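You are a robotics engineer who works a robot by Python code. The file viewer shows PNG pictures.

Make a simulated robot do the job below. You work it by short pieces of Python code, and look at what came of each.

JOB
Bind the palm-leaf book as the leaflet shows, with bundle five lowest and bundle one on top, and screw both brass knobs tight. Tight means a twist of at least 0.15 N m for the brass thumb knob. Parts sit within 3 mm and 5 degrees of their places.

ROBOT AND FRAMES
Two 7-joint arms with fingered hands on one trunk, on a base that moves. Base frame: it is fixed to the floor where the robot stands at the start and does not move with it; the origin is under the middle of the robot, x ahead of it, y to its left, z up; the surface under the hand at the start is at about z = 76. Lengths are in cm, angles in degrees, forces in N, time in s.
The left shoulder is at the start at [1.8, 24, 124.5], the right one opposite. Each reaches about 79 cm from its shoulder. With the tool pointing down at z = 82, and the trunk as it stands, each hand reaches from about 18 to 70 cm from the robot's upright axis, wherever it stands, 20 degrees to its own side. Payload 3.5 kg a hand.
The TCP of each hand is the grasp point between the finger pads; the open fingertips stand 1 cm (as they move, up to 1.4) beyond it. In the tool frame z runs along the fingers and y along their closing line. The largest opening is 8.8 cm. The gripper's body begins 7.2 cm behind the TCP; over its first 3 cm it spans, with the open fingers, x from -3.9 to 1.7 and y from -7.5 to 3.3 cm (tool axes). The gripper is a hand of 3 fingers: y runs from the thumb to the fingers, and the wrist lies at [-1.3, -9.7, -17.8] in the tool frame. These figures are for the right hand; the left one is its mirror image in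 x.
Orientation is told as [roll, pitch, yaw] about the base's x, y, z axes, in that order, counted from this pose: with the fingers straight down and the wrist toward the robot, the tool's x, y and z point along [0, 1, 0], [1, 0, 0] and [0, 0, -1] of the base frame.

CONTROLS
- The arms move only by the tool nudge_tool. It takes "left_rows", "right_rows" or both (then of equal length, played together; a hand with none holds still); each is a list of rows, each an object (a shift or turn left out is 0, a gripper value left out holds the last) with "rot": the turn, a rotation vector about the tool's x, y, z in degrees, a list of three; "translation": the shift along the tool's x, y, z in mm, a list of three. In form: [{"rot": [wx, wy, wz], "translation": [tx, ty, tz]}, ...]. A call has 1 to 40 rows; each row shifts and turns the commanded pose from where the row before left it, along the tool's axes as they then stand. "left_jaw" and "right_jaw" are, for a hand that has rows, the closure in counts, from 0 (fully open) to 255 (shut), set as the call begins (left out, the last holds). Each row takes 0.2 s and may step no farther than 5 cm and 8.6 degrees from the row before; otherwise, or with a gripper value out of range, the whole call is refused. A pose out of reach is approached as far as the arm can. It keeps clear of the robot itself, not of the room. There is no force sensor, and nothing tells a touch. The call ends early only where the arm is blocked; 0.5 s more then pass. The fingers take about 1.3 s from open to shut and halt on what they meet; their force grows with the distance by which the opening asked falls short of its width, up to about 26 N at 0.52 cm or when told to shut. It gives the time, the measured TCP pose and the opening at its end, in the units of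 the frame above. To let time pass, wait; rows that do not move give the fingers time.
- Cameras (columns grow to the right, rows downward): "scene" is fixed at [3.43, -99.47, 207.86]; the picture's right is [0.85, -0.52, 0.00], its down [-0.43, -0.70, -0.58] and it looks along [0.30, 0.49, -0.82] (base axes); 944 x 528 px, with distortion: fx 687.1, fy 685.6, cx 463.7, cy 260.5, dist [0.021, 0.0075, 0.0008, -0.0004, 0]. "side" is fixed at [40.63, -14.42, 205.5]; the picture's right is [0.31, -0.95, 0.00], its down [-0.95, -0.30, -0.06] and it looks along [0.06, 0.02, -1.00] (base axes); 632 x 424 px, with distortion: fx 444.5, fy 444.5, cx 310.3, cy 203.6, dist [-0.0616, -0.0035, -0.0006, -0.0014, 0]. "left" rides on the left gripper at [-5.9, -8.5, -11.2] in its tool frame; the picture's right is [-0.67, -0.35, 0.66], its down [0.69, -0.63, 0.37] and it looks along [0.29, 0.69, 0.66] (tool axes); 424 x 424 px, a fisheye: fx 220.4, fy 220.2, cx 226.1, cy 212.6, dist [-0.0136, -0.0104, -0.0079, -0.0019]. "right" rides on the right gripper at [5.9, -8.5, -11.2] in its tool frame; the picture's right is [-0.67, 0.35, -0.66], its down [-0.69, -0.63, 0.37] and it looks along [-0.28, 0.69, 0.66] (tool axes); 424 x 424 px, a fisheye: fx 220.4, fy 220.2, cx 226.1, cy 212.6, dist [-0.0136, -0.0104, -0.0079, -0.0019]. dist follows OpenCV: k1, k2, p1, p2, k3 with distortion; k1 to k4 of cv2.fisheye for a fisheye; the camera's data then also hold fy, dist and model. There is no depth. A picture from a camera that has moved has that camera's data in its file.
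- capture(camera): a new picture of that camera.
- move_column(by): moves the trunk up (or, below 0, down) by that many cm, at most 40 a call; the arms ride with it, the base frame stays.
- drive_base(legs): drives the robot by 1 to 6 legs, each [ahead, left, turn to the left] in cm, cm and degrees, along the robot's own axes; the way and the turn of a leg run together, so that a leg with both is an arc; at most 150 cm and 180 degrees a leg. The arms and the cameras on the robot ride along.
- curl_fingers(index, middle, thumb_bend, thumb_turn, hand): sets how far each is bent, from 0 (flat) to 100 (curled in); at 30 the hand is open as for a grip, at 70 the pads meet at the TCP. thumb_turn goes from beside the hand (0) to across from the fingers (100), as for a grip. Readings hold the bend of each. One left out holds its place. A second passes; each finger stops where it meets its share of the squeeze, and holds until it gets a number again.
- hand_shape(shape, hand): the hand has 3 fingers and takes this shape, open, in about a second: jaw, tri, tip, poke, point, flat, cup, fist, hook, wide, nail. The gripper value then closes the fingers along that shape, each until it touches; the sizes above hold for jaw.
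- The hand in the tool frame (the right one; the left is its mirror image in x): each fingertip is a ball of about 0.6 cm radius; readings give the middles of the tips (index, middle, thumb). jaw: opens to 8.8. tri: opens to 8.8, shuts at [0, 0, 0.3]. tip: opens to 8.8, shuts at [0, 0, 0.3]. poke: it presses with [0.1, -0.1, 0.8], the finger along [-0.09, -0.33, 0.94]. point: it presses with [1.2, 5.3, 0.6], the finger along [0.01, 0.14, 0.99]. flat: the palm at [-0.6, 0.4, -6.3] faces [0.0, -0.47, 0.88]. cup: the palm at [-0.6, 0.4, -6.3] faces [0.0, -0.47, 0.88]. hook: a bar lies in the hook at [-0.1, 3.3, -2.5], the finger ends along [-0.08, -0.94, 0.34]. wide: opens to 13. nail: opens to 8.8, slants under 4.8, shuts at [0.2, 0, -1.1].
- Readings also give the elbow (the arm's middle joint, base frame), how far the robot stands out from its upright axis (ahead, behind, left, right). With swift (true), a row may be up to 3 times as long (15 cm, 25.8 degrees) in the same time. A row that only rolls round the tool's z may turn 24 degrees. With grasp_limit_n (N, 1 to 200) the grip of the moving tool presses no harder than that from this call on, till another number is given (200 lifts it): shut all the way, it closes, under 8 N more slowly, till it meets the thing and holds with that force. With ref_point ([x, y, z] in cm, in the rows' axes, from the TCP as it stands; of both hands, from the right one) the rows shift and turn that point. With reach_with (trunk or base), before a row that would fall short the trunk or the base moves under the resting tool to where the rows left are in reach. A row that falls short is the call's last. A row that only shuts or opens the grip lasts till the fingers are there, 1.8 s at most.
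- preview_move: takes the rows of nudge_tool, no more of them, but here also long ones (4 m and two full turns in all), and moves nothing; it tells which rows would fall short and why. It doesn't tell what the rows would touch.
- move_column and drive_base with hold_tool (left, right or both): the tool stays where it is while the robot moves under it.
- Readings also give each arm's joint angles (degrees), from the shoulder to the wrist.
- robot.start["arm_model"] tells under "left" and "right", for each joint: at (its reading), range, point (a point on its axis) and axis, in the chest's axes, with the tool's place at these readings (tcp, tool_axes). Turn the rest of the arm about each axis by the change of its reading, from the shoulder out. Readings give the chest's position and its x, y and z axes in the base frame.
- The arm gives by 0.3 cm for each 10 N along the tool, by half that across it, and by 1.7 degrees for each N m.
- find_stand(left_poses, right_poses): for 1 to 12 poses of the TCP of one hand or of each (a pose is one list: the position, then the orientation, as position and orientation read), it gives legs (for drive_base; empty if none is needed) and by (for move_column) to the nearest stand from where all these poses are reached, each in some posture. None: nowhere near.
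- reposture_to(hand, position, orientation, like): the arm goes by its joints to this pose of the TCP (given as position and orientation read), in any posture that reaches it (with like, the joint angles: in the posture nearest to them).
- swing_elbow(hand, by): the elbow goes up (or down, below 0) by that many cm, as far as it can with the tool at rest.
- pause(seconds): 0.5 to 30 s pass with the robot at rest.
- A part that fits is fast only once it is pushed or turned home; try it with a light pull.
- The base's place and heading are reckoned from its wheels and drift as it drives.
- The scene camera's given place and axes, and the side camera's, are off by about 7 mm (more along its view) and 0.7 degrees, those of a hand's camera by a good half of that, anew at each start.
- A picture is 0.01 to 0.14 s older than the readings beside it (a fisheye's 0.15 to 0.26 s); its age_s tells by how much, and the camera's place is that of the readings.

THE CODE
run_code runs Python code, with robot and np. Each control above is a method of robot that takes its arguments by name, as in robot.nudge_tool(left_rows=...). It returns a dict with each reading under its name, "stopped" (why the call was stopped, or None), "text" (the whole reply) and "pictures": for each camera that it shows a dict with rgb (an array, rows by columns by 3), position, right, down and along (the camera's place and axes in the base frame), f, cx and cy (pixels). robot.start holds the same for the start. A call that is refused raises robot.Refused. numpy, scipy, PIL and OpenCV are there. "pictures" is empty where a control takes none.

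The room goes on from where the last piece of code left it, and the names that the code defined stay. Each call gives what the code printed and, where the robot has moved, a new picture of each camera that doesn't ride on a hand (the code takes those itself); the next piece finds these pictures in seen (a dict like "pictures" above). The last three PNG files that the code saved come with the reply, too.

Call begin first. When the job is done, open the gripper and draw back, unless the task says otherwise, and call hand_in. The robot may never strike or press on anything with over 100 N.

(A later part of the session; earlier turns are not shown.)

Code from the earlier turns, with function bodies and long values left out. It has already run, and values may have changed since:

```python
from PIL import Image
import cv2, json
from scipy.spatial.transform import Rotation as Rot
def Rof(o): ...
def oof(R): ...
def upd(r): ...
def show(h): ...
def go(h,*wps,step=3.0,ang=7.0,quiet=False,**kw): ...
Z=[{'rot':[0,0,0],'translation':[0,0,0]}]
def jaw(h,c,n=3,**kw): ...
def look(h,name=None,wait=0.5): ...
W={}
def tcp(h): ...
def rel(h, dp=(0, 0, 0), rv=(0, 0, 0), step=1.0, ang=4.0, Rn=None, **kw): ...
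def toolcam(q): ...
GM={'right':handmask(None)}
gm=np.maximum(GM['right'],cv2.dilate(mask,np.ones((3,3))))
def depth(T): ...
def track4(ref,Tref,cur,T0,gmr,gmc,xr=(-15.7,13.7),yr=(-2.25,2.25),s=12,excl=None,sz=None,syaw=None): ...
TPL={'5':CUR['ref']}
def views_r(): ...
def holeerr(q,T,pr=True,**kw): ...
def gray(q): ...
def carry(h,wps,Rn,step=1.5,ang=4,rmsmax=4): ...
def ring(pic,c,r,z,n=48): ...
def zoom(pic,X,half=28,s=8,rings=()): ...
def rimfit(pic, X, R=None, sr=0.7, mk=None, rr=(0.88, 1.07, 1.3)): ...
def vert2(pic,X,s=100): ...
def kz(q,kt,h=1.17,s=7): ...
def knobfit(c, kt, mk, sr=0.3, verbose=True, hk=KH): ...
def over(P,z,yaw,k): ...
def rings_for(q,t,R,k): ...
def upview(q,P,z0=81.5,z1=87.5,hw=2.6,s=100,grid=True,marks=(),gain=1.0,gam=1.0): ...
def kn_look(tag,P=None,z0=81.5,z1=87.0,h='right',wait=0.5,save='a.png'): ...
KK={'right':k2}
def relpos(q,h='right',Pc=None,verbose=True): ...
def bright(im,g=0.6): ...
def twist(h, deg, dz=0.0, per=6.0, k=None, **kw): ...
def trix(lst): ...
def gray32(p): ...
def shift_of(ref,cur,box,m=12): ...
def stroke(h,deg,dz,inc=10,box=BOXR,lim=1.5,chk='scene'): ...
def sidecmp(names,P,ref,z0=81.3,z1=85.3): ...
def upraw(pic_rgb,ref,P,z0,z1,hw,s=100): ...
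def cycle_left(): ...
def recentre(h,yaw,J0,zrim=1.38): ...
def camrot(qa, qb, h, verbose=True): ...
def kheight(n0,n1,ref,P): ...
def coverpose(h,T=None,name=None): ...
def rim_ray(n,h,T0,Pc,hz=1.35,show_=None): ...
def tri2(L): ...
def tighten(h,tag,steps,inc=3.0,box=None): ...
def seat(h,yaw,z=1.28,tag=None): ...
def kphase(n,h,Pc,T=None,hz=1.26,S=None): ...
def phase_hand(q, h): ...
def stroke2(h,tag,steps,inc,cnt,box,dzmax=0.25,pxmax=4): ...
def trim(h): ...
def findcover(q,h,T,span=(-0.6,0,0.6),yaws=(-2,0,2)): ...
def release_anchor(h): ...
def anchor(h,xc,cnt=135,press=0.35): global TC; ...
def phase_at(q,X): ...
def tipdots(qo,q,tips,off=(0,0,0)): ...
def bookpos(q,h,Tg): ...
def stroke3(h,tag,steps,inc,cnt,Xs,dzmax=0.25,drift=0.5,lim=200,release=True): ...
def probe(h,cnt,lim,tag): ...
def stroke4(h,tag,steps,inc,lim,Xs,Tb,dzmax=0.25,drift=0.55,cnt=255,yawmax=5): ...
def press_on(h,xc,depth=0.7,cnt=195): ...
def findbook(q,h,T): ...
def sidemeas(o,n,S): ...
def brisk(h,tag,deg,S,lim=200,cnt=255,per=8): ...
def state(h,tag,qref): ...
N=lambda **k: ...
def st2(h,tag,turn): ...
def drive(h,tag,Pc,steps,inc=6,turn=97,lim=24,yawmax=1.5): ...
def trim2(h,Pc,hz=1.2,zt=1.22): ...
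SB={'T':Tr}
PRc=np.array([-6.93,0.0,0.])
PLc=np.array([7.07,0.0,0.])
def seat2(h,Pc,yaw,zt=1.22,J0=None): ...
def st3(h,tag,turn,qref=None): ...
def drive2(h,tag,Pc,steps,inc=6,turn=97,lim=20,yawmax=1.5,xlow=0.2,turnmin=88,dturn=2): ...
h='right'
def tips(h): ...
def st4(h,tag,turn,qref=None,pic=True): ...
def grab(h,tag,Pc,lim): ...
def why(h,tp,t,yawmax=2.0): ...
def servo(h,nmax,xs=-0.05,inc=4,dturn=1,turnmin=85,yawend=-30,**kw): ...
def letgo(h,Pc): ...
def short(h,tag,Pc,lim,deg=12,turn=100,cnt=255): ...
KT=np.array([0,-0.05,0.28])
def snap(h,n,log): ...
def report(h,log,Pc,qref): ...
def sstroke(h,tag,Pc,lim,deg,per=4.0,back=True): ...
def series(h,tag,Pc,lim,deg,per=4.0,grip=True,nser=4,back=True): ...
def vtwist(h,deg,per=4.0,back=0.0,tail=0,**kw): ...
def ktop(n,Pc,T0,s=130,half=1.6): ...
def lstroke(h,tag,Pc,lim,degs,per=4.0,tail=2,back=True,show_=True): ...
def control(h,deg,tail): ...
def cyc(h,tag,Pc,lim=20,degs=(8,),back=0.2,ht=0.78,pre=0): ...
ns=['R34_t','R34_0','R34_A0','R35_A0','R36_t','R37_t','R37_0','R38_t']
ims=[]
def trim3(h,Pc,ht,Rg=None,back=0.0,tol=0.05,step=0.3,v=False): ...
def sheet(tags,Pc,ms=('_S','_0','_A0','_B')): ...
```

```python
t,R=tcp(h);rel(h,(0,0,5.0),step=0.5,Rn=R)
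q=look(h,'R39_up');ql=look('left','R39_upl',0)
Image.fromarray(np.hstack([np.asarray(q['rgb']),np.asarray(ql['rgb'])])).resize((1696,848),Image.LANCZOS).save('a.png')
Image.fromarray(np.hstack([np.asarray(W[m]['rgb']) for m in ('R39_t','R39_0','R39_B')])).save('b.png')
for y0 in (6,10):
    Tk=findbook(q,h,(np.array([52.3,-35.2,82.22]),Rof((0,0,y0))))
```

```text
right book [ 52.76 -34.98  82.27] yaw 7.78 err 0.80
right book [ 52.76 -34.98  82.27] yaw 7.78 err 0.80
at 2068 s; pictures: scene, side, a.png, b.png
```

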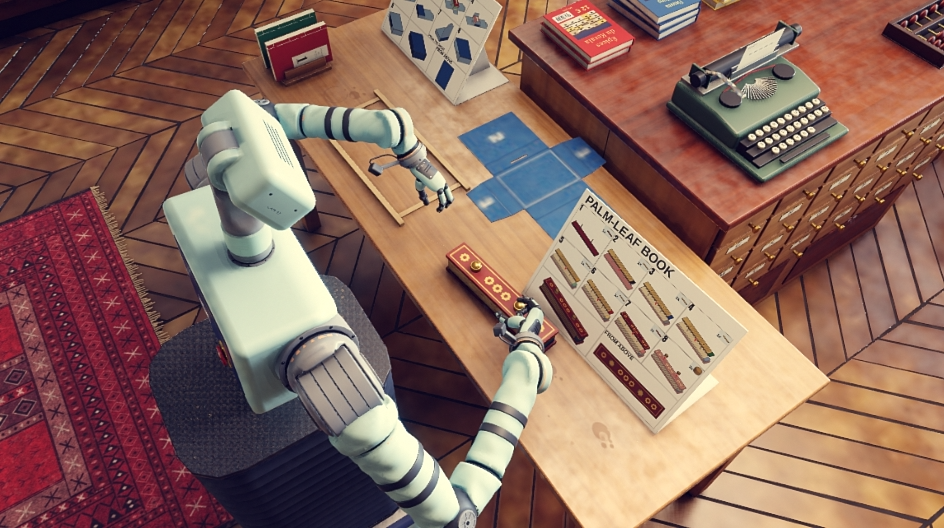

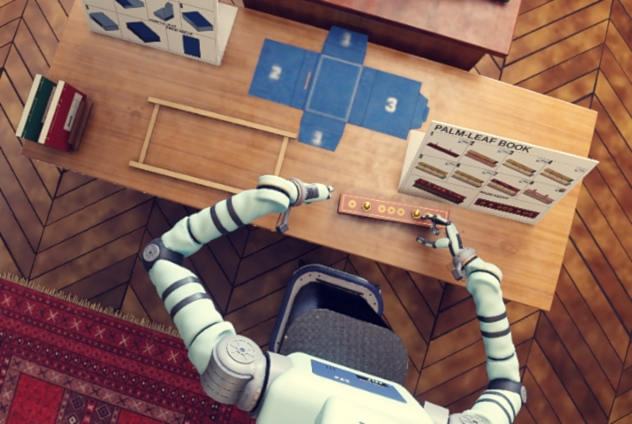

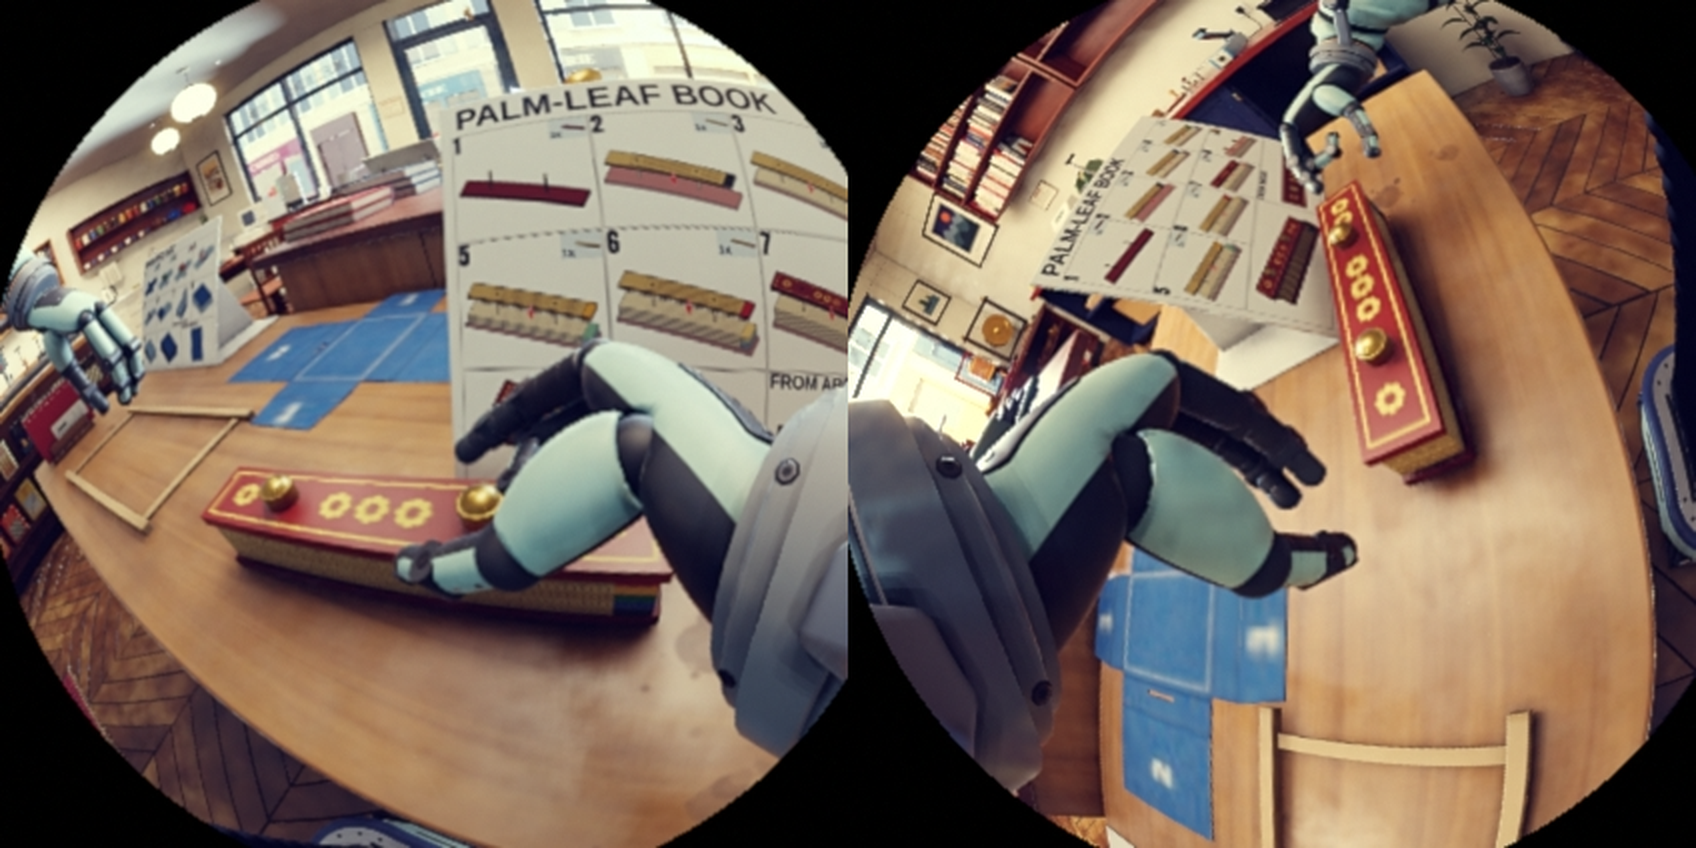

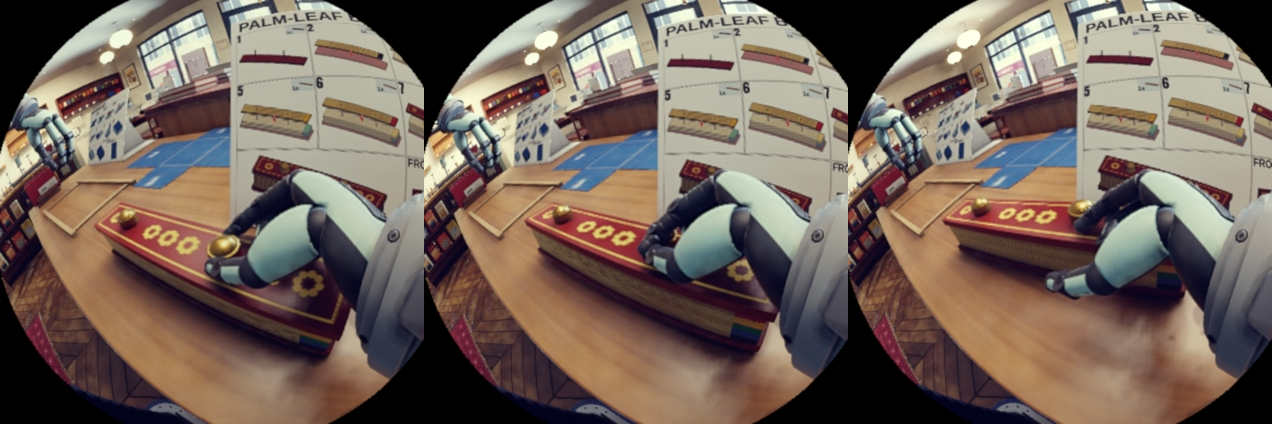

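```python
SB['T']=Tk;C=Tk[0];yb=oof(Tk[1])[2]
t,R=tcp(h)
go(h,((t[0],t[1],92),(45,0,5)),((C[0]-1,C[1]-1,91),(0,0,yb)),step=1.5,ang=5)
upd(robot.hand_shape(shape='jaw',hand=h));jaw(h,45,n=4,grasp_limit_n=12)
go(h,((C[0],C[1],87.2),(0,0,yb)),step=1.0)
q=look(h,'mv0');Tk=findbook(q,h,SB['T']);SB['T']=Tk;t,R=q['tcp'];print('tcp in cover',(Tk[1].T@(t-Tk[0])).round(2))
Image.fromarray(np.asarray(q['rgb'])).resize((848,848),Image.LANCZOS).save('a.png')
```

```text
right t 2071.4 [51.5, -35.93, 91.04] [-0.3, -0.4, 7.5] gap 4.39 J [46.1, 23.0, -47.4, 110.6, 54.8, -115.1, 94.7] elb [31.64, -63.42, 99.68]
jaw 45 gap 7.1 [[0.55, 4.23, 0.36], [-0.81, 4.18, 0.35], [-0.02, -4.31, 0.23]] [37.0, 37.0, 38.0, 98.0]
right t 2075.1 [53.11, -34.86, 87.18] [0.1, 0.4, 7.5] gap 7.09 J [45.8, 21.7, -50.6, 102.9, 48.2, -104.7, 90.4] elb [31.37, -62.64, 99.19]
right book [ 52.68 -34.96  82.31] yaw 7.80 err 0.72
tcp in cover [ 0.05  0.34 -4.99]
at 2076 s; pictures: scene, side, a.png
```

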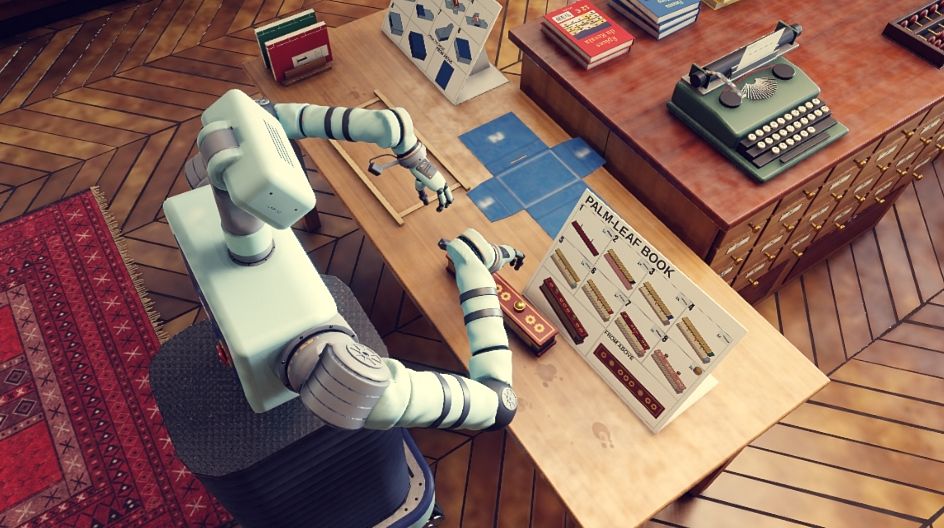

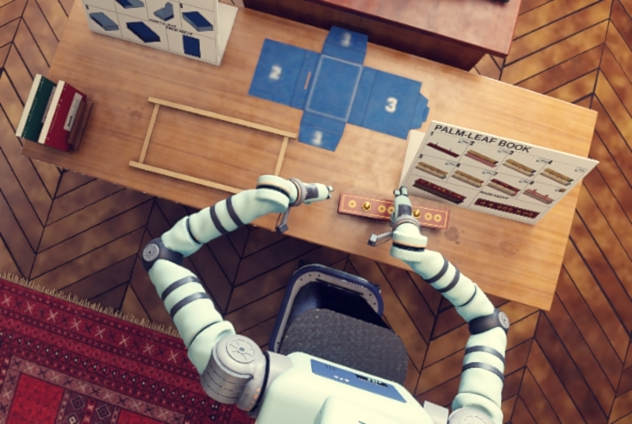

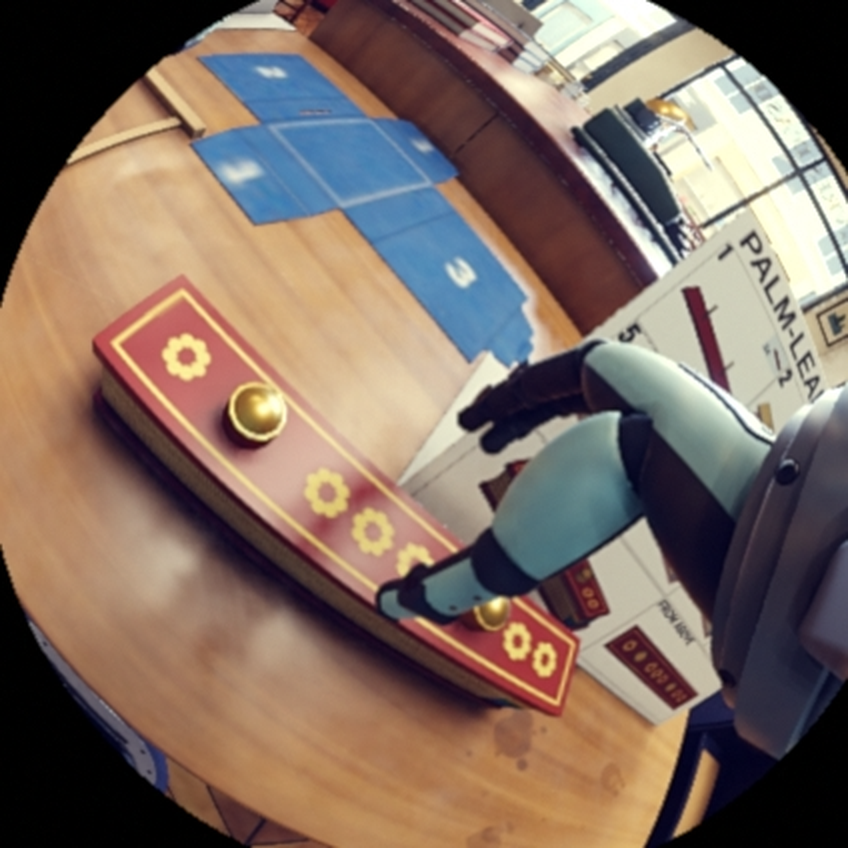

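```python
def slide_book(h,Pt,yt):
    q=look(h);Tk,dx,err=track4(*TPL['c'],q,SB['T'],gm,GM[h]);SB['T']=Tk;t,R=q['tcp'];k=Tk[1].T@(t-Tk[0]);Rg=Rof((0,0,oof(Tk[1])[2]))
    rel(h,Tk[1]@(np.array([0.1,0.05,2.0])-k),np.degrees(Rot.from_matrix(Rg@R.T).as_rotvec()),step=1.0,Rn=R)
    jaw(h,85,n=3,grasp_limit_n=12);jaw(h,255,n=4)
    for it in range(2):
        q=look(h,None,0.5);Tk,dx,err=track4(*TPL['c'],q,SB['T'],gm,GM[h]);SB['T']=Tk;t,R=q['tcp']
        d=np.array([Pt[0]-Tk[0][0],Pt[1]-Tk[0][1],0]);dy=yt-oof(Tk[1])[2];print('book',Tk[0].round(2),'%.2f err %.2f'%(oof(Tk[1])[2],err),'move',d.round(2),round(dy,1))
        if np.linalg.norm(d)<0.25 and abs(dy)<0.7: break
        rel(h,d,(0,0,dy),step=0.4,ang=0.8,Rn=R);SB['T']=(np.array([Pt[0],Pt[1],82.25]),Rof((0,0,yt)))
    jaw(h,45,n=5);t,R=tcp(h);rel(h,(0,0,7.5),step=1.2,Rn=R)
    q=look(h,'mv');SB['T']=findbook(q,h,SB['T']);return q
q=slide_book(h,(50.0,-32.3),1.9)
Image.fromarray(np.asarray(q['rgb'])).resize((848,848),Image.LANCZOS).save('a.png')
```

```text
jaw 85 gap 5.91 [[0.5, 3.44, 0.42], [-0.87, 3.57, 0.33], [0.04, -3.47, 0.28]] [43.0, 44.0, 43.0, 99.0]
jaw 255 gap 4.81 [[0.47, 3.01, 0.26], [-0.9, 2.91, 0.37], [0.0, -3.2, 0.37]] [48.0, 49.0, 47.0, 100.0]
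book [ 52.64 -35.1   82.19] 7.85 err 0.83 move [-2.64  2.8   0.  ] -6.0
book [ 49.8  -32.13  82.37] 1.52 err 1.29 move [ 0.2  -0.17  0.  ] 0.4
jaw 45 gap 7.24 [[0.52, 4.15, 0.51], [-0.84, 4.19, 0.39], [0.01, -4.31, 0.21]] [37.0, 37.0, 38.0, 98.0]
right book [ 50.32 -32.27  82.13] yaw 7.07 err 1.10
at 2090 s; pictures: scene, side, a.png
```

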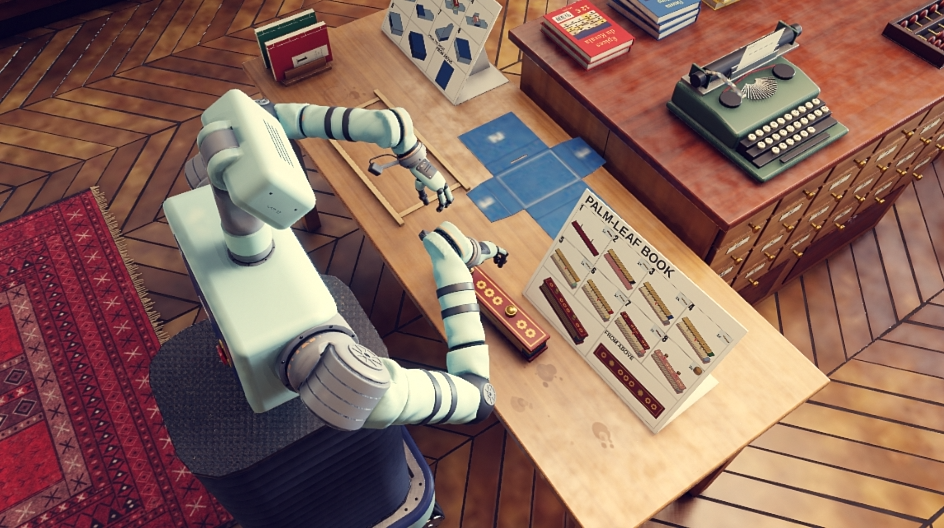

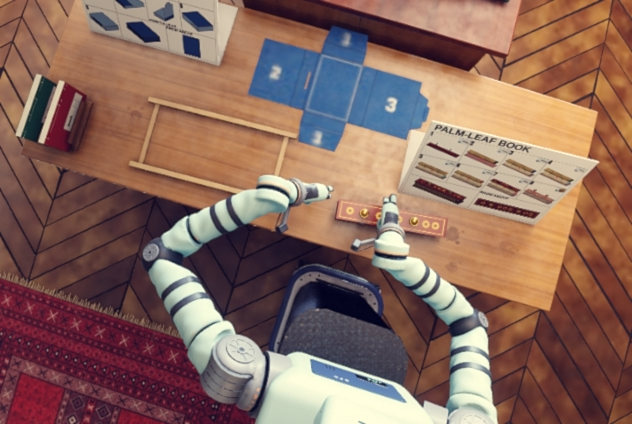

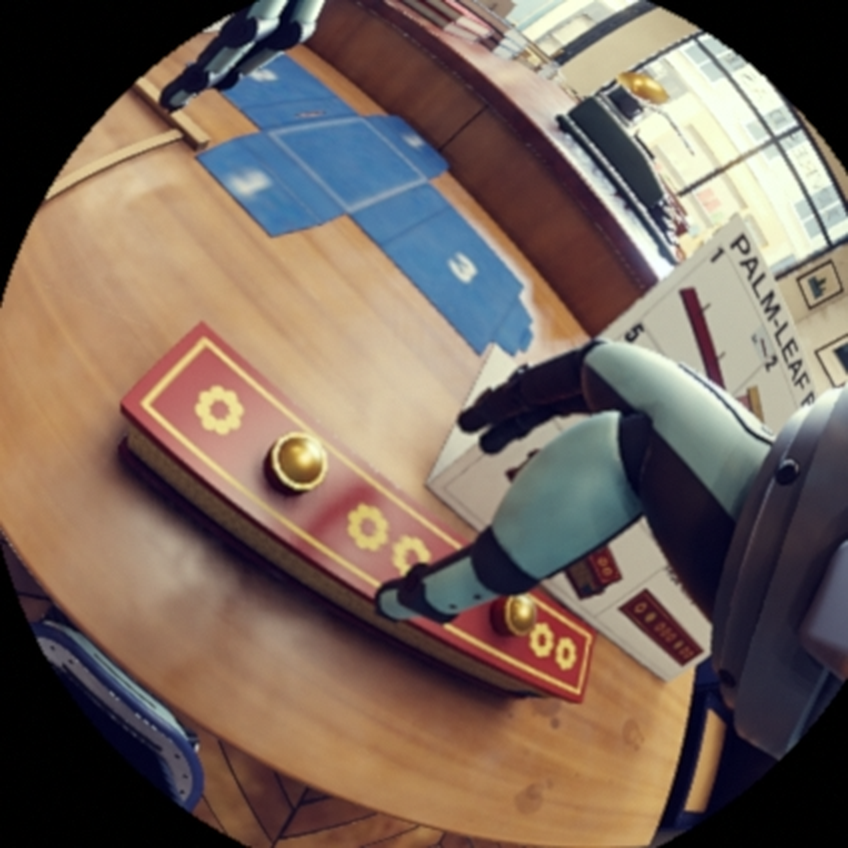

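```python
def findwide(q,h,C,y0,dxs=(-0.8,0,0.8),dys=(-2,-1,0,1,2),yws=(-2,2)):
    best=None
    for dxx in dxs:
        for dy in dys:
            for yw in yws:
                Tk,dx,err=track4(*TPL['c'],q,(np.array([C[0]+dxx,C[1]+dy,82.24]),Rof((0,0,y0+yw))),gm,GM[h],s=5)
                if best is None or err<best[0]: best=(err,Tk)
    Tk,dx,err=track4(*TPL['c'],q,best[1],gm,GM[h]);print(h,'book',Tk[0].round(2),'yaw %.2f err %.2f'%(oof(Tk[1])[2],err));return Tk
SB['T']=findwide(q,h,(50.3,-33.3),7)
for Pc in (PRc,PLc): kphase('mv',h,Pc,SB['T'])
```

```text
right book [ 50.63 -34.92  82.18] yaw 7.11 err 0.78
mv      corner   1.0 deg (to the cover) amp 0.009  rms 0.013 fit 0.01  hand yaw 2
mv      corner  24.1 deg (to the cover) amp 0.007  rms 0.009 fit 0.76  hand yaw 2
at 2090 s; pictures: none, as the robot has not moved
```

```python
go('left',((47,-3,96),(0,0,-60)),step=2.0)
KK['right']=np.array([-0.17,0,-0.1])
t,R=tcp(h);rel(h,(0,0,1.5),step=0.7,Rn=R)
seat2(h,PLc,28,zt=1.25,J0=[28,8,-30,100,41,-94,40])
def short2(h,tag,Pc,lim,deg,turn=100,per=4,cnt=222):
    qs=look(h,tag+'_S');p0=kphase(tag+'_S',h,Pc,SB['T']);log=[]
    N(**{h+'_rows':Z*2,h+'_jaw':175},grasp_limit_n=7);N(**{h+'_rows':Z*3,h+'_jaw':212});tp,d=snap(h,tag+'_t',log)
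    N(**{h+'_rows':Z*3,h+'_jaw':cnt},grasp_limit_n=lim);tp,d=snap(h,tag+'_0',log)
    n=int(np.ceil(deg/per));k=KK[h]
    upd(robot.nudge_tool(**{h+'_rows':[{'rot':[0,0,deg/n]}]*n+Z*2},ref_point=[float(k[0]),float(k[1]),0.0]));tp,d=snap(h,tag+'_A',log)
    if d<2.45:
        print('POPPED',tp);t,R=tcp(h);rel(h,(0,0,2.5),step=0.5,Rn=R);return False
    N(**{h+'_rows':Z*4,h+'_jaw':150});qb=look(h,tag+'_B');x=camrot(qb,W[tag+'_A'],h,verbose=False)
    for l in log: print('  ',l[0],l[2].tolist())
    twist(h,-deg,0,per=4);look(h,tag+'_E');p1=kphase(tag+'_E',h,Pc,SB['T'])
    print('==> limit',lim,'hand',deg,'knob %.1f'%((p0-p1+5)%30-5),'wind-up %.2f'%x[2],'shift',x[3:].round(2));return True
short2(h,'L10',PLc,12,18) and (trim2(h,PLc,zt=1.25) or short2(h,'L11',PLc,12,18))
ims=[ktop(m,PLc,SB['T'],s=110) for m in ('L10_S','L10_E','L11_S','L11_E') if m in W]
Image.fromarray(np.hstack(ims)).save('a.png')
```

```text
left t 2091.8 [46.88, -3.14, 95.86] [0.1, -0.1, -60.0] gap 1.92 J [19.1, 75.7, -15.4, 115.2, 113.9, -71.6, -9.5] elb [17.4, 19.6, 112.45]
jaw 140 gap 4.02 [[0.43, 2.67, 0.38], [-0.89, 2.59, 0.34], [-0.03, -2.51, 0.18]] [52.0, 52.0, 52.0, 100.0]
trim [-0.04 -0.03 -0.12] fit 0.58 knob in cover [ 7.02 -0.01 -1.2 ] tcp z 83.40
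trim [ 0.04  0.01 -0.01] fit 0.62 knob in cover [ 7.04  0.03 -1.2 ] tcp z 83.45
right t 2100.5 [49.61, -27.86, 83.39] [-0.2, -0.2, 28.0] gap 4.0 J [40.9, 13.0, -52.1, 97.4, 40.4, -90.1, 65.6] elb [28.76, -58.92, 95.99]
L10_S   corner  20.9 deg (to the cover) amp 0.007  rms 0.012 fit 0.63  hand yaw 28
   L10_t [[0.43, 1.65, 0.33], [-0.83, 1.38, 0.2], [0.0, -1.61, 0.23]]
   L10_0 [[0.57, 1.46, 0.24], [-0.9, 1.28, 0.35], [0.01, -1.54, 0.26]]
   L10_A [[0.54, 1.5, 0.27], [-0.9, 1.28, 0.35], [-0.1, -1.54, 0.11]]
L10_E   corner  17.1 deg (to the cover) amp 0.005  rms 0.012 fit 0.60  hand yaw 28
==> limit 12 hand 18 knob 3.8 wind-up 0.24 shift [-0.01 -0.04  0.01]
trim [ 0.04  0.07 -0.05] fit 0.57 knob in cover [ 7.04 -0.   -1.2 ] tcp z 83.48
L11_S   corner  19.1 deg (to the cover) amp 0.009  rms 0.011 fit 0.64  hand yaw 28
   L11_t [[0.53, 1.53, 0.26], [-0.84, 1.52, 0.37], [-0.02, -1.71, 0.33]]
   L11_0 [[0.48, 1.43, 0.3], [-0.94, 1.37, 0.36], [-0.06, -1.57, 0.18]]
   L11_A [[0.53, 1.49, 0.3], [-0.99, 1.46, 0.18], [0.11, -1.53, 0.23]]
L11_E   corner   1.9 deg (to the cover) amp 0.012  rms 0.015 fit 0.62  hand yaw 28
==> limit 12 hand 18 knob 17.1 wind-up -0.01 shift [ 0.03  0.05 -0.03]
at 2121 s; pictures: scene, side, a.png
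```

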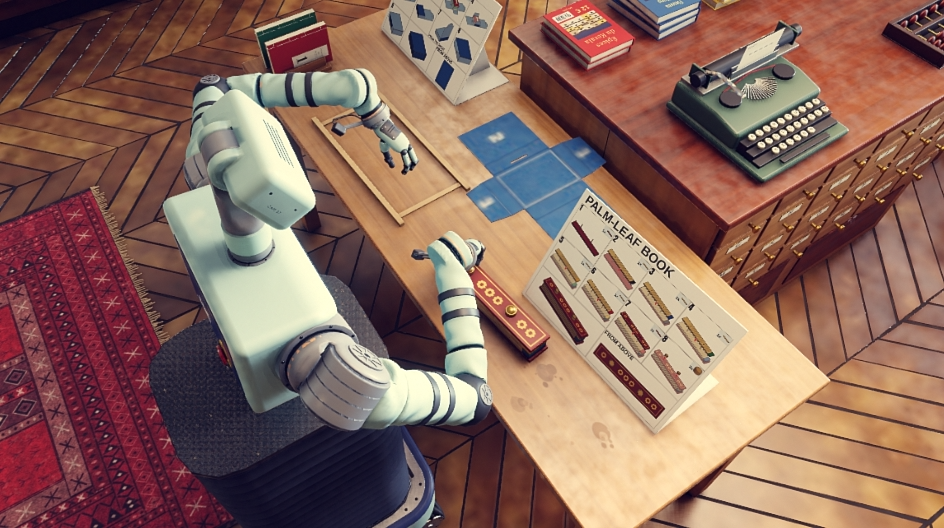

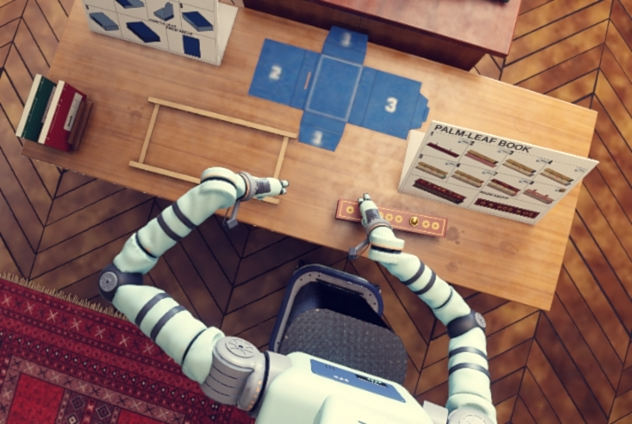

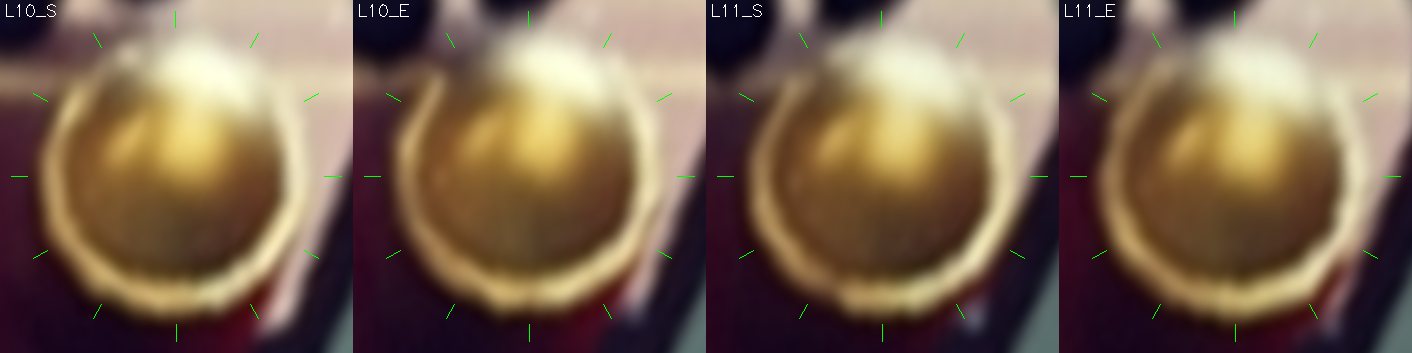

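```python
def tw(h,deg,per=4,tail=2):
    n=int(np.ceil(abs(deg)/per));k=KK[h]
    return upd(robot.nudge_tool(**{h+'_rows':[{'rot':[0,0,deg/n]}]*n+Z*tail},ref_point=[float(k[0]),float(k[1]),0.0]))
def ph2(n,h,Pc):
    import io,contextlib
    b=io.StringIO()
    with contextlib.redirect_stdout(b): p=kphase(n,h,Pc,SB['T'])
    return p
def stepped(h,tag,Pc,lim,degs,cnt=222,free=True):
    ref=[]
    look(h,tag+'_S');p0=ph2(tag+'_S',h,Pc)
    if free:
        for dg in degs: tw(h,dg);ref.append(look(h,None,0))
        tw(h,-sum(degs));SB['ref']=ref
    ref=SB['ref'];log=[];qs=look(h,tag+'_S2')
    N(**{h+'_rows':Z*2,h+'_jaw':175},grasp_limit_n=7);N(**{h+'_rows':Z*3,h+'_jaw':212})
    N(**{h+'_rows':Z*3,h+'_jaw':cnt},grasp_limit_n=lim);tp,d=snap(h,tag+'_0',log);tot=0
    for i,dg in enumerate(degs):
        if d<2.6: break
        tw(h,dg);tot+=dg;tp,d=snap(h,tag+'_A%d'%i,log)
    if d<2.45:
        print('POPPED',tp);t,R=tcp(h);rel(h,(0,0,2.5),step=0.5,Rn=R);return False
    N(**{h+'_rows':Z*4,h+'_jaw':150});qb=look(h,tag+'_B')
    for l,r_ in zip(log,[qs]+ref):
        x=camrot(r_,W[l[0]],h,verbose=False);print('  %-7s'%l[0],'th x %.2f d %.2f'%(l[2][2,0],l[2][:2,1].mean()-l[2][2,1]),'i/m y',l[2][:2,1],'rot',x[:3].round(2),'shift',x[3:].round(2))
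    x=camrot(qb,W[log[-1][0]],h,verbose=False)
    tw(h,-tot);look(h,tag+'_E');p1=ph2(tag+'_E',h,Pc)
    print('==>',tag,'hand',tot,'phase %.1f -> %.1f'%(p0,p1),'knob %.1f'%((p0-p1+5)%30-5),'wind-up at the end %.2f'%x[2]);return True
for i in range(3):
    trim2(h,PLc,zt=1.25)
    if not stepped(h,'L1%d'%(2+i),PLc,12,[6,6,6]): break
```

```text
trim [ 0.16 -0.05 -0.04] fit 0.62 knob in cover [ 7.04  0.04 -1.2 ] tcp z 83.48
  L12_0   th x 0.02 d 2.88 i/m y [1.39 1.12] rot [-0.04  0.01  0.03] shift [-0.03 -0.04  0.02]
  L12_A0  th x -0.08 d 2.96 i/m y [1.39 1.34] rot [ 0.12 -0.01  0.1 ] shift [-0.02 -0.04 -0.07]
  L12_A1  th x -0.08 d 2.99 i/m y [1.46 1.34] rot [-0.23  0.04  0.34] shift [-0.05 -0.17  0.07]
  L12_A2  th x 0.02 d 2.99 i/m y [1.5  1.34] rot [ 0.05 -0.26  0.36] shift [-0.07  0.03 -0.04]
==> L12 hand 18 phase 2.4 -> 15.4 knob 17.0 wind-up at the end 0.03
trim [0.01 0.12 0.06] fit 0.61 knob in cover [ 7.04 -0.   -1.2 ] tcp z 83.42
  L13_0   th x 0.10 d 2.89 i/m y [1.48 1.34] rot [ 0.03  0.   -0.03] shift [-0.01 -0.05 -0.01]
  L13_A0  th x -0.11 d 2.92 i/m y [1.48 1.34] rot [-0.06  0.2  -0.04] shift [ 0.06 -0.11 -0.  ]
  L13_A1  th x -0.11 d 2.81 i/m y [1.41 1.19] rot [-0.26  0.09  0.1 ] shift [ 0.07 -0.   -0.04]
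  L13_A2  th x -0.11 d 2.81 i/m y [1.41 1.19] rot [-0.05  0.32  0.16] shift [-0.04 -0.01 -0.07]
==> L13 hand 18 phase 12.0 -> 4.3 knob 7.7 wind-up at the end 0.07
trim [-0.06  0.05  0.08] fit 0.55 knob in cover [ 7.03 -0.02 -1.2 ] tcp z 83.28
  L14_0   th x -0.07 d 2.88 i/m y [1.53 1.45] rot [0.03 0.   0.01] shift [-0.06  0.    0.02]
  L14_A0  th x -0.07 d 2.93 i/m y [1.53 1.39] rot [-0.18  0.05  0.2 ] shift [-0.01  0.17 -0.08]
  L14_A1  th x -0.16 d 2.78 i/m y [1.29 1.39] rot [ 0.04  0.11 -0.06] shift [ 0.06  0.08 -0.08]
  L14_A2  th x -0.08 d 2.80 i/m y [1.29 1.39] rot [0.12 0.04 0.17] shift [-0.   -0.01 -0.06]
==> L14 hand 18 phase 6.0 -> 21.0 knob 15.1 wind-up at the end 0.32
at 2174 s; pictures: scene, side
```

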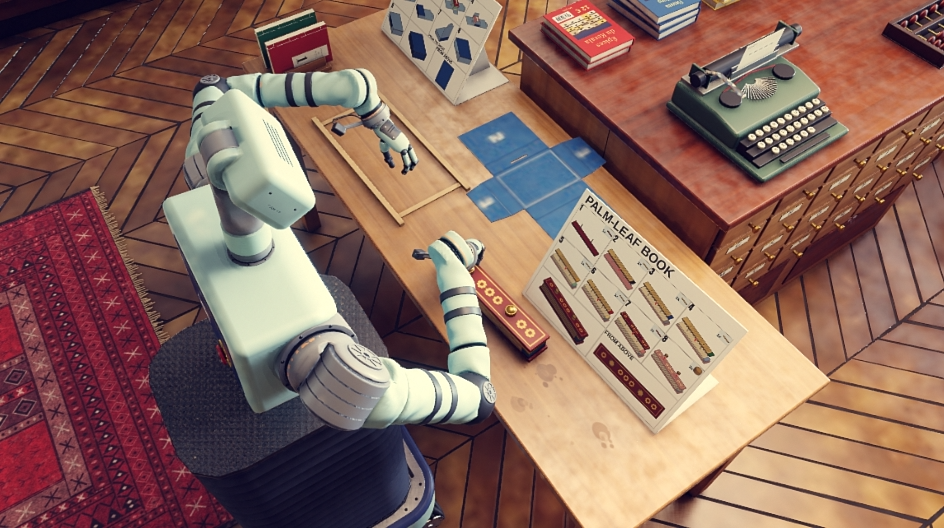

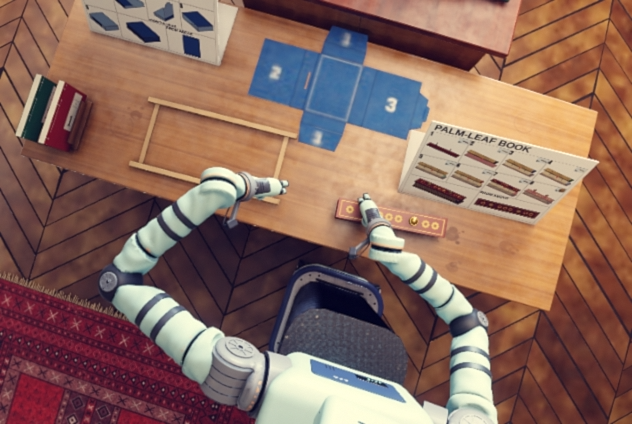

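```python
for n in ['R34_A0','R35_A0','L10_A','L11_A','L12_A2','L13_A2','L14_A2','R30_A','R31_A','R32_A','F0_A']: print(n,W[n]['raw']['age_s'],end='; ')
print()
import io,contextlib
def quiet(f,*a,**k):
    b=io.StringIO()
    with contextlib.redirect_stdout(b): return f(*a,**k)
def tstroke(h,tag,Pc,lim,deg,cnt=222,per=4,turn=100,tail=4):
    quiet(trim2,h,Pc,zt=1.25)
    look(h,tag+'_S');p0=ph2(tag+'_S',h,Pc);log=[]
    N(**{h+'_rows':Z*2,h+'_jaw':175},grasp_limit_n=7);N(**{h+'_rows':Z*3,h+'_jaw':212})
    N(**{h+'_rows':Z*3,h+'_jaw':cnt},grasp_limit_n=lim)
    if turn<100: upd(robot.curl_fingers(hand=h,thumb_turn=turn))
    tp,d=snap(h,tag+'_0',log);d0=d;tot=0
    if d>2.55: tw(h,deg,per,tail);tot=deg;tp,d=snap(h,tag+'_A',log)
    if d<2.35:
        print(tag,'POPPED',tp.tolist());t,R=tcp(h);rel(h,(0,0,2.5),step=0.5,Rn=R);return None
    N(**{h+'_rows':Z*4,h+'_jaw':150});qb=look(h,tag+'_B');x=camrot(qb,W[log[-1][0]],h,verbose=False)
    if tot: tw(h,-tot,6,0)
    q=look(h,tag+'_E');p1=ph2(tag+'_E',h,Pc);SB['T']=track4(*TPL['c'],q,SB['T'],gm,GM[h])[0]
    dk=(p0-p1+5)%30-5
    print(tag,'d %.2f->%.2f'%(d0,d),'th x %.2f->%.2f'%(log[0][2][2,0],tp[2,0]),'i/m y',tp[:2,1],'phase %4.1f -> %4.1f'%(p0,p1),'knob %5.1f'%dk,'wind-up %.2f'%x[2],'shift',x[3:].round(2),'book',SB['T'][0].round(2),'%.2f'%oof(SB['T'][1])[2])
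    return dk
tot=0
for i in range(8):
    dk=tstroke(h,'L%d'%(15+i),PLc,12,22)
    if dk is None: break
    tot+=dk
print('sum',tot);show(h)
```

```text
R34_A0 0.236; R35_A0 0.243; L10_A 0.238; L11_A 0.231; L12_A2 0.239; L13_A2 0.246; L14_A2 0.218; R30_A 0.221; R31_A 0.248; R32_A 0.247; F0_A 0.235; 
L15 d 3.06->2.97 th x 0.15->0.04 i/m y [1.47 1.47] phase 25.7 -> 10.6 knob  15.1 wind-up 0.02 shift [ 0.05 -0.02  0.01] book [ 50.8  -34.99  82.29] 5.94
L16 d 3.11->2.96 th x -0.20->-0.20 i/m y [1.4  1.33] phase  7.3 ->  0.3 knob   7.0 wind-up 0.05 shift [-0.08 -0.05 -0.01] book [ 50.94 -34.93  82.14] 5.37
L17 d 3.03->2.93 th x 0.06->-0.23 i/m y [1.47 1.25] phase 29.7 -> 24.3 knob   5.4 wind-up 0.06 shift [-0.06 -0.02 -0.  ] book [ 50.95 -34.98  82.32] 5.45
L18 d 3.17->3.08 th x 0.01->-0.11 i/m y [1.57 1.3 ] phase 26.2 -> 22.2 knob   3.9 wind-up 0.03 shift [-0.   -0.04 -0.02] book [ 51.05 -34.91  82.19] 5.17
L19 d 2.94->3.03 th x -0.01->-0.21 i/m y [1.37 1.27] phase 24.7 -> 19.2 knob   5.5 wind-up 0.12 shift [ 0.02 -0.01 -0.04] book [ 50.94 -34.92  82.34] 4.86
L20 d 3.02->3.10 th x -0.04->-0.13 i/m y [1.55 1.44] phase 26.4 ->  8.8 knob  17.6 wind-up 0.14 shift [ 0.02  0.02 -0.03] book [ 51.15 -34.96  82.28] 4.31
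L21 d 2.86->2.83 th x 0.14->-0.11 i/m y [1.35 1.5 ] phase  7.9 ->  1.0 knob   7.0 wind-up 0.10 shift [-0.01  0.05  0.02] book [ 51.33 -35.16  82.2 ] 3.75
L22 d 3.14->2.78 th x 0.06->0.01 i/m y [1.42 1.58] phase  0.7 ->  2.8 knob  -2.1 wind-up 0.14 shift [0.02 0.12 0.05] book [ 51.45 -35.13  82.25] 3.24
sum 59.51256549854634
right t 2266.0 [50.64, -27.87, 83.5] [-0.1, -0.1, 27.6] gap 3.58 J [45.1, 15.3, -55.2, 95.5, 42.7, -87.4, 68.4] elb [30.61, -59.68, 97.98]
at 2266 s; pictures: scene, side
```

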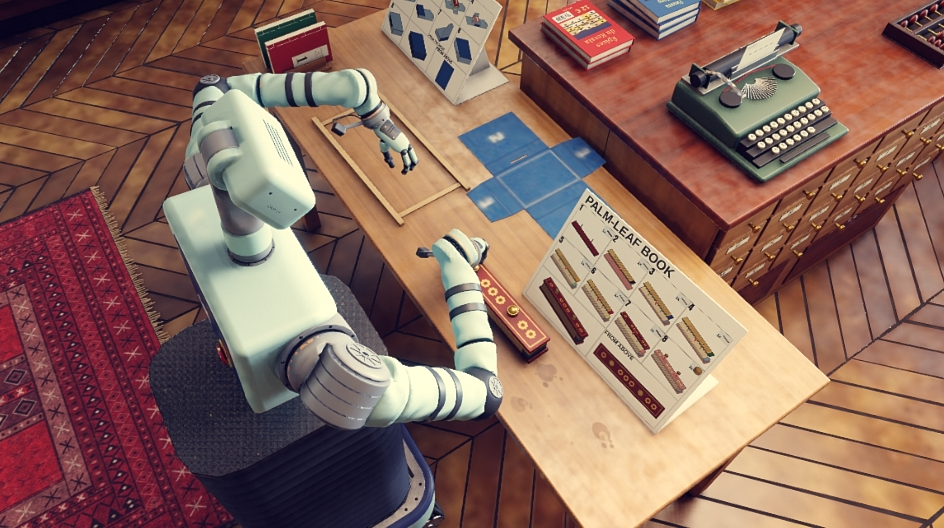

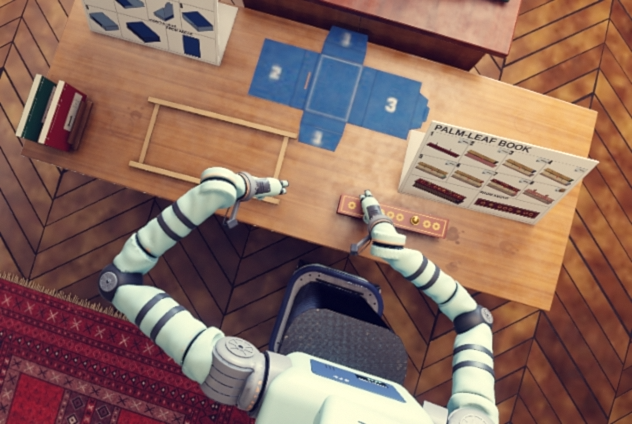

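```python
tot=0
for i in range(5):
    dk=tstroke(h,'L%d'%(23+i),PLc,12,36,per=7.2)
    if dk is None: break
    tot+=dk
print('sum',tot);show(h)
ims=[ktop('L%d_%s'%(23+i,m),PLc,SB['T'],s=100) for m in 'SE' for i in range(5) if 'L%d_%s'%(23+i,m) in W]
Image.fromarray(np.vstack([np.hstack(ims[:5]),np.hstack(ims[5:])])).save('a.png') if len(ims)==10 else None
```

```text
L23 d 3.02->3.04 th x -0.13->-0.23 i/m y [1.42 1.32] phase  1.9 ->  8.4 knob  23.5 wind-up 0.16 shift [-0.    0.06 -0.01] book [ 51.57 -35.11  82.2 ] 2.77
L24 d 3.03->2.80 th x 0.01->-0.28 i/m y [1.36 1.34] phase  8.5 ->  1.8 knob   6.7 wind-up 0.47 shift [-0.   -0.05  0.02] book [ 51.61 -35.22  82.36] 2.34
L25 d 2.93->3.02 th x -0.03->-0.47 i/m y [1.47 1.2 ] phase  6.6 ->  2.1 knob   4.5 wind-up 0.02 shift [ 0.02 -0.05  0.  ] book [ 51.61 -35.11  82.29] 2.03
L26 d 2.94->2.92 th x 0.03->-0.28 i/m y [1.34 1.34] phase  4.5 ->  3.6 knob   0.9 wind-up -0.03 shift [ 0.04 -0.1   0.01] book [ 51.83 -35.33  82.23] 1.23
L27 d 3.00->2.74 th x -0.01->-0.16 i/m y [1.33 1.59] phase  3.3 -> 24.2 knob   9.1 wind-up 0.18 shift [0.07 0.01 0.01] book [ 51.94 -35.58  82.29] 0.37
sum 44.76024421602628
right t 2324.8 [51.38, -28.07, 83.49] [0.3, -0.2, 27.7] gap 3.73 J [47.0, 16.6, -56.5, 94.1, 43.8, -84.7, 68.4] elb [31.45, -59.94, 98.86]
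at 2325 s; pictures: scene, side, a.png
```

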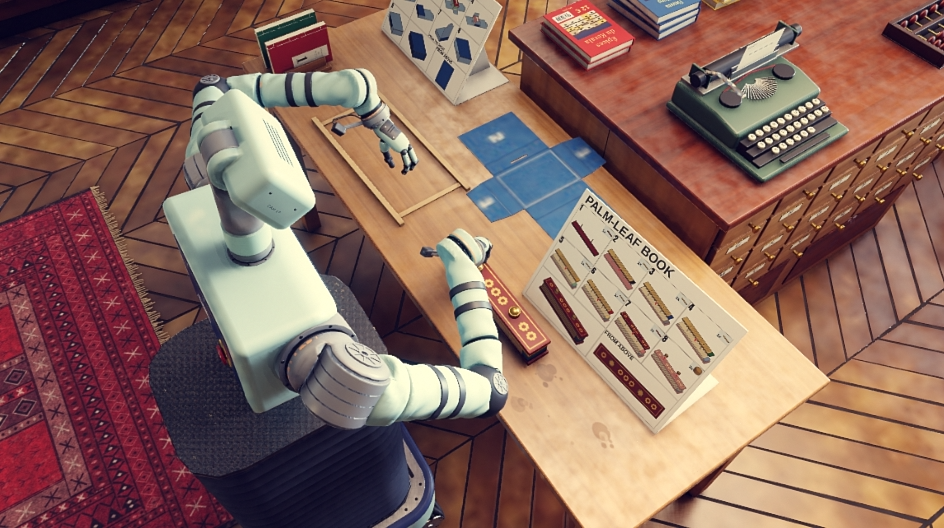

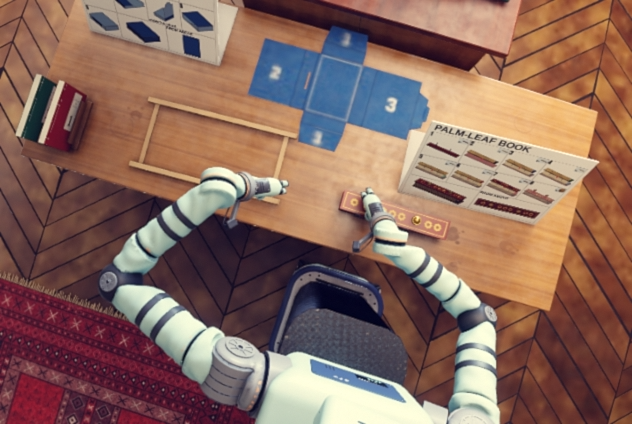

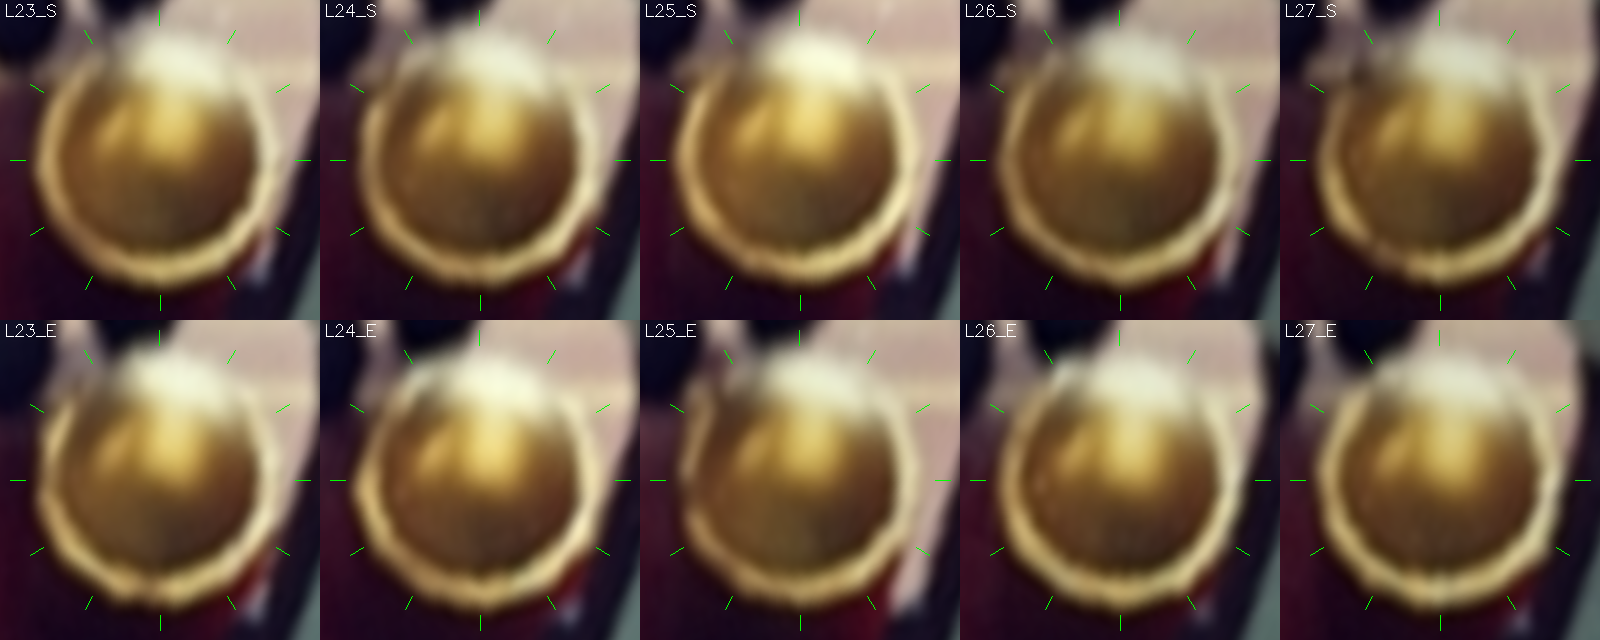

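```python
for i in range(5):
    tw(h,36,7.2,4);qa=look(h,None,0);N(**{h+'_rows':Z*9,h+'_jaw':150});qb=look(h)
    x=camrot(qb,qa,h,verbose=False);print('control rot',x[:3].round(2),'shift',x[3:].round(2),'age',qa['raw']['age_s']);tw(h,-36,6,0)
for n in range(23,28):
    x=camrot(W['L%d_B'%n],W['L%d_A'%n],h);
    x=camrot(W['L%d_S'%n],W['L%d_0'%n],h)
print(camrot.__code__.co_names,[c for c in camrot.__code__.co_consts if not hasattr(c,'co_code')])
```

```text
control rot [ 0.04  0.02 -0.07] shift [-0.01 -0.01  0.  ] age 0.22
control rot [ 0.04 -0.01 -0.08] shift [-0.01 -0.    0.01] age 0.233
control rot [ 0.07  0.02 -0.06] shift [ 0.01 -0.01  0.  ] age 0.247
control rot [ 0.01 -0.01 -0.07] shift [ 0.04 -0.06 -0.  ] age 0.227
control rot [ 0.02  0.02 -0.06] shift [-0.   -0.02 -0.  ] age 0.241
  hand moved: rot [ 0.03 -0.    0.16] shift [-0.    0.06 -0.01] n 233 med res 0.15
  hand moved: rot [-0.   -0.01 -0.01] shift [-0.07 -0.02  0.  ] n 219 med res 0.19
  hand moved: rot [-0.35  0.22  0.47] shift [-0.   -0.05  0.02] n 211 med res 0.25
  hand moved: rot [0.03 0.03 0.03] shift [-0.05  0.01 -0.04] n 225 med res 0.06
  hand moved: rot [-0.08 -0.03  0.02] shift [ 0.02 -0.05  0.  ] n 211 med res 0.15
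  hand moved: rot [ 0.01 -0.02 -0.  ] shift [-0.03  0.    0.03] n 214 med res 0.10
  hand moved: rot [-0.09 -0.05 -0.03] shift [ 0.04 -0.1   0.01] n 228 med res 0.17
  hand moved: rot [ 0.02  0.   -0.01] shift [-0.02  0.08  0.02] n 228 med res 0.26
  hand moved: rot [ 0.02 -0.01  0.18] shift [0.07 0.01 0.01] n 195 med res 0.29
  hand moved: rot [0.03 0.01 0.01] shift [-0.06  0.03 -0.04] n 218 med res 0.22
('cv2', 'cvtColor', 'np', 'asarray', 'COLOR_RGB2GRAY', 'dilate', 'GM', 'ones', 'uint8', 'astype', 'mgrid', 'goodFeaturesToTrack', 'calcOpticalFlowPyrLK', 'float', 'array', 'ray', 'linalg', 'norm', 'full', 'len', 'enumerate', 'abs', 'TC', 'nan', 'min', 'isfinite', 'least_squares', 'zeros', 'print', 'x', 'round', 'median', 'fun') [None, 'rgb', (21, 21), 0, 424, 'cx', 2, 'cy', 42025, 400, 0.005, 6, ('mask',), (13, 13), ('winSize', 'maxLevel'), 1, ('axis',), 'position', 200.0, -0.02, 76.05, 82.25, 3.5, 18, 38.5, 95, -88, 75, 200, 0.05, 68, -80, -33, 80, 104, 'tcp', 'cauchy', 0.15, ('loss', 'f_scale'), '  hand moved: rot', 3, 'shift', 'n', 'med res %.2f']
at 2354 s; pictures: scene, side
```

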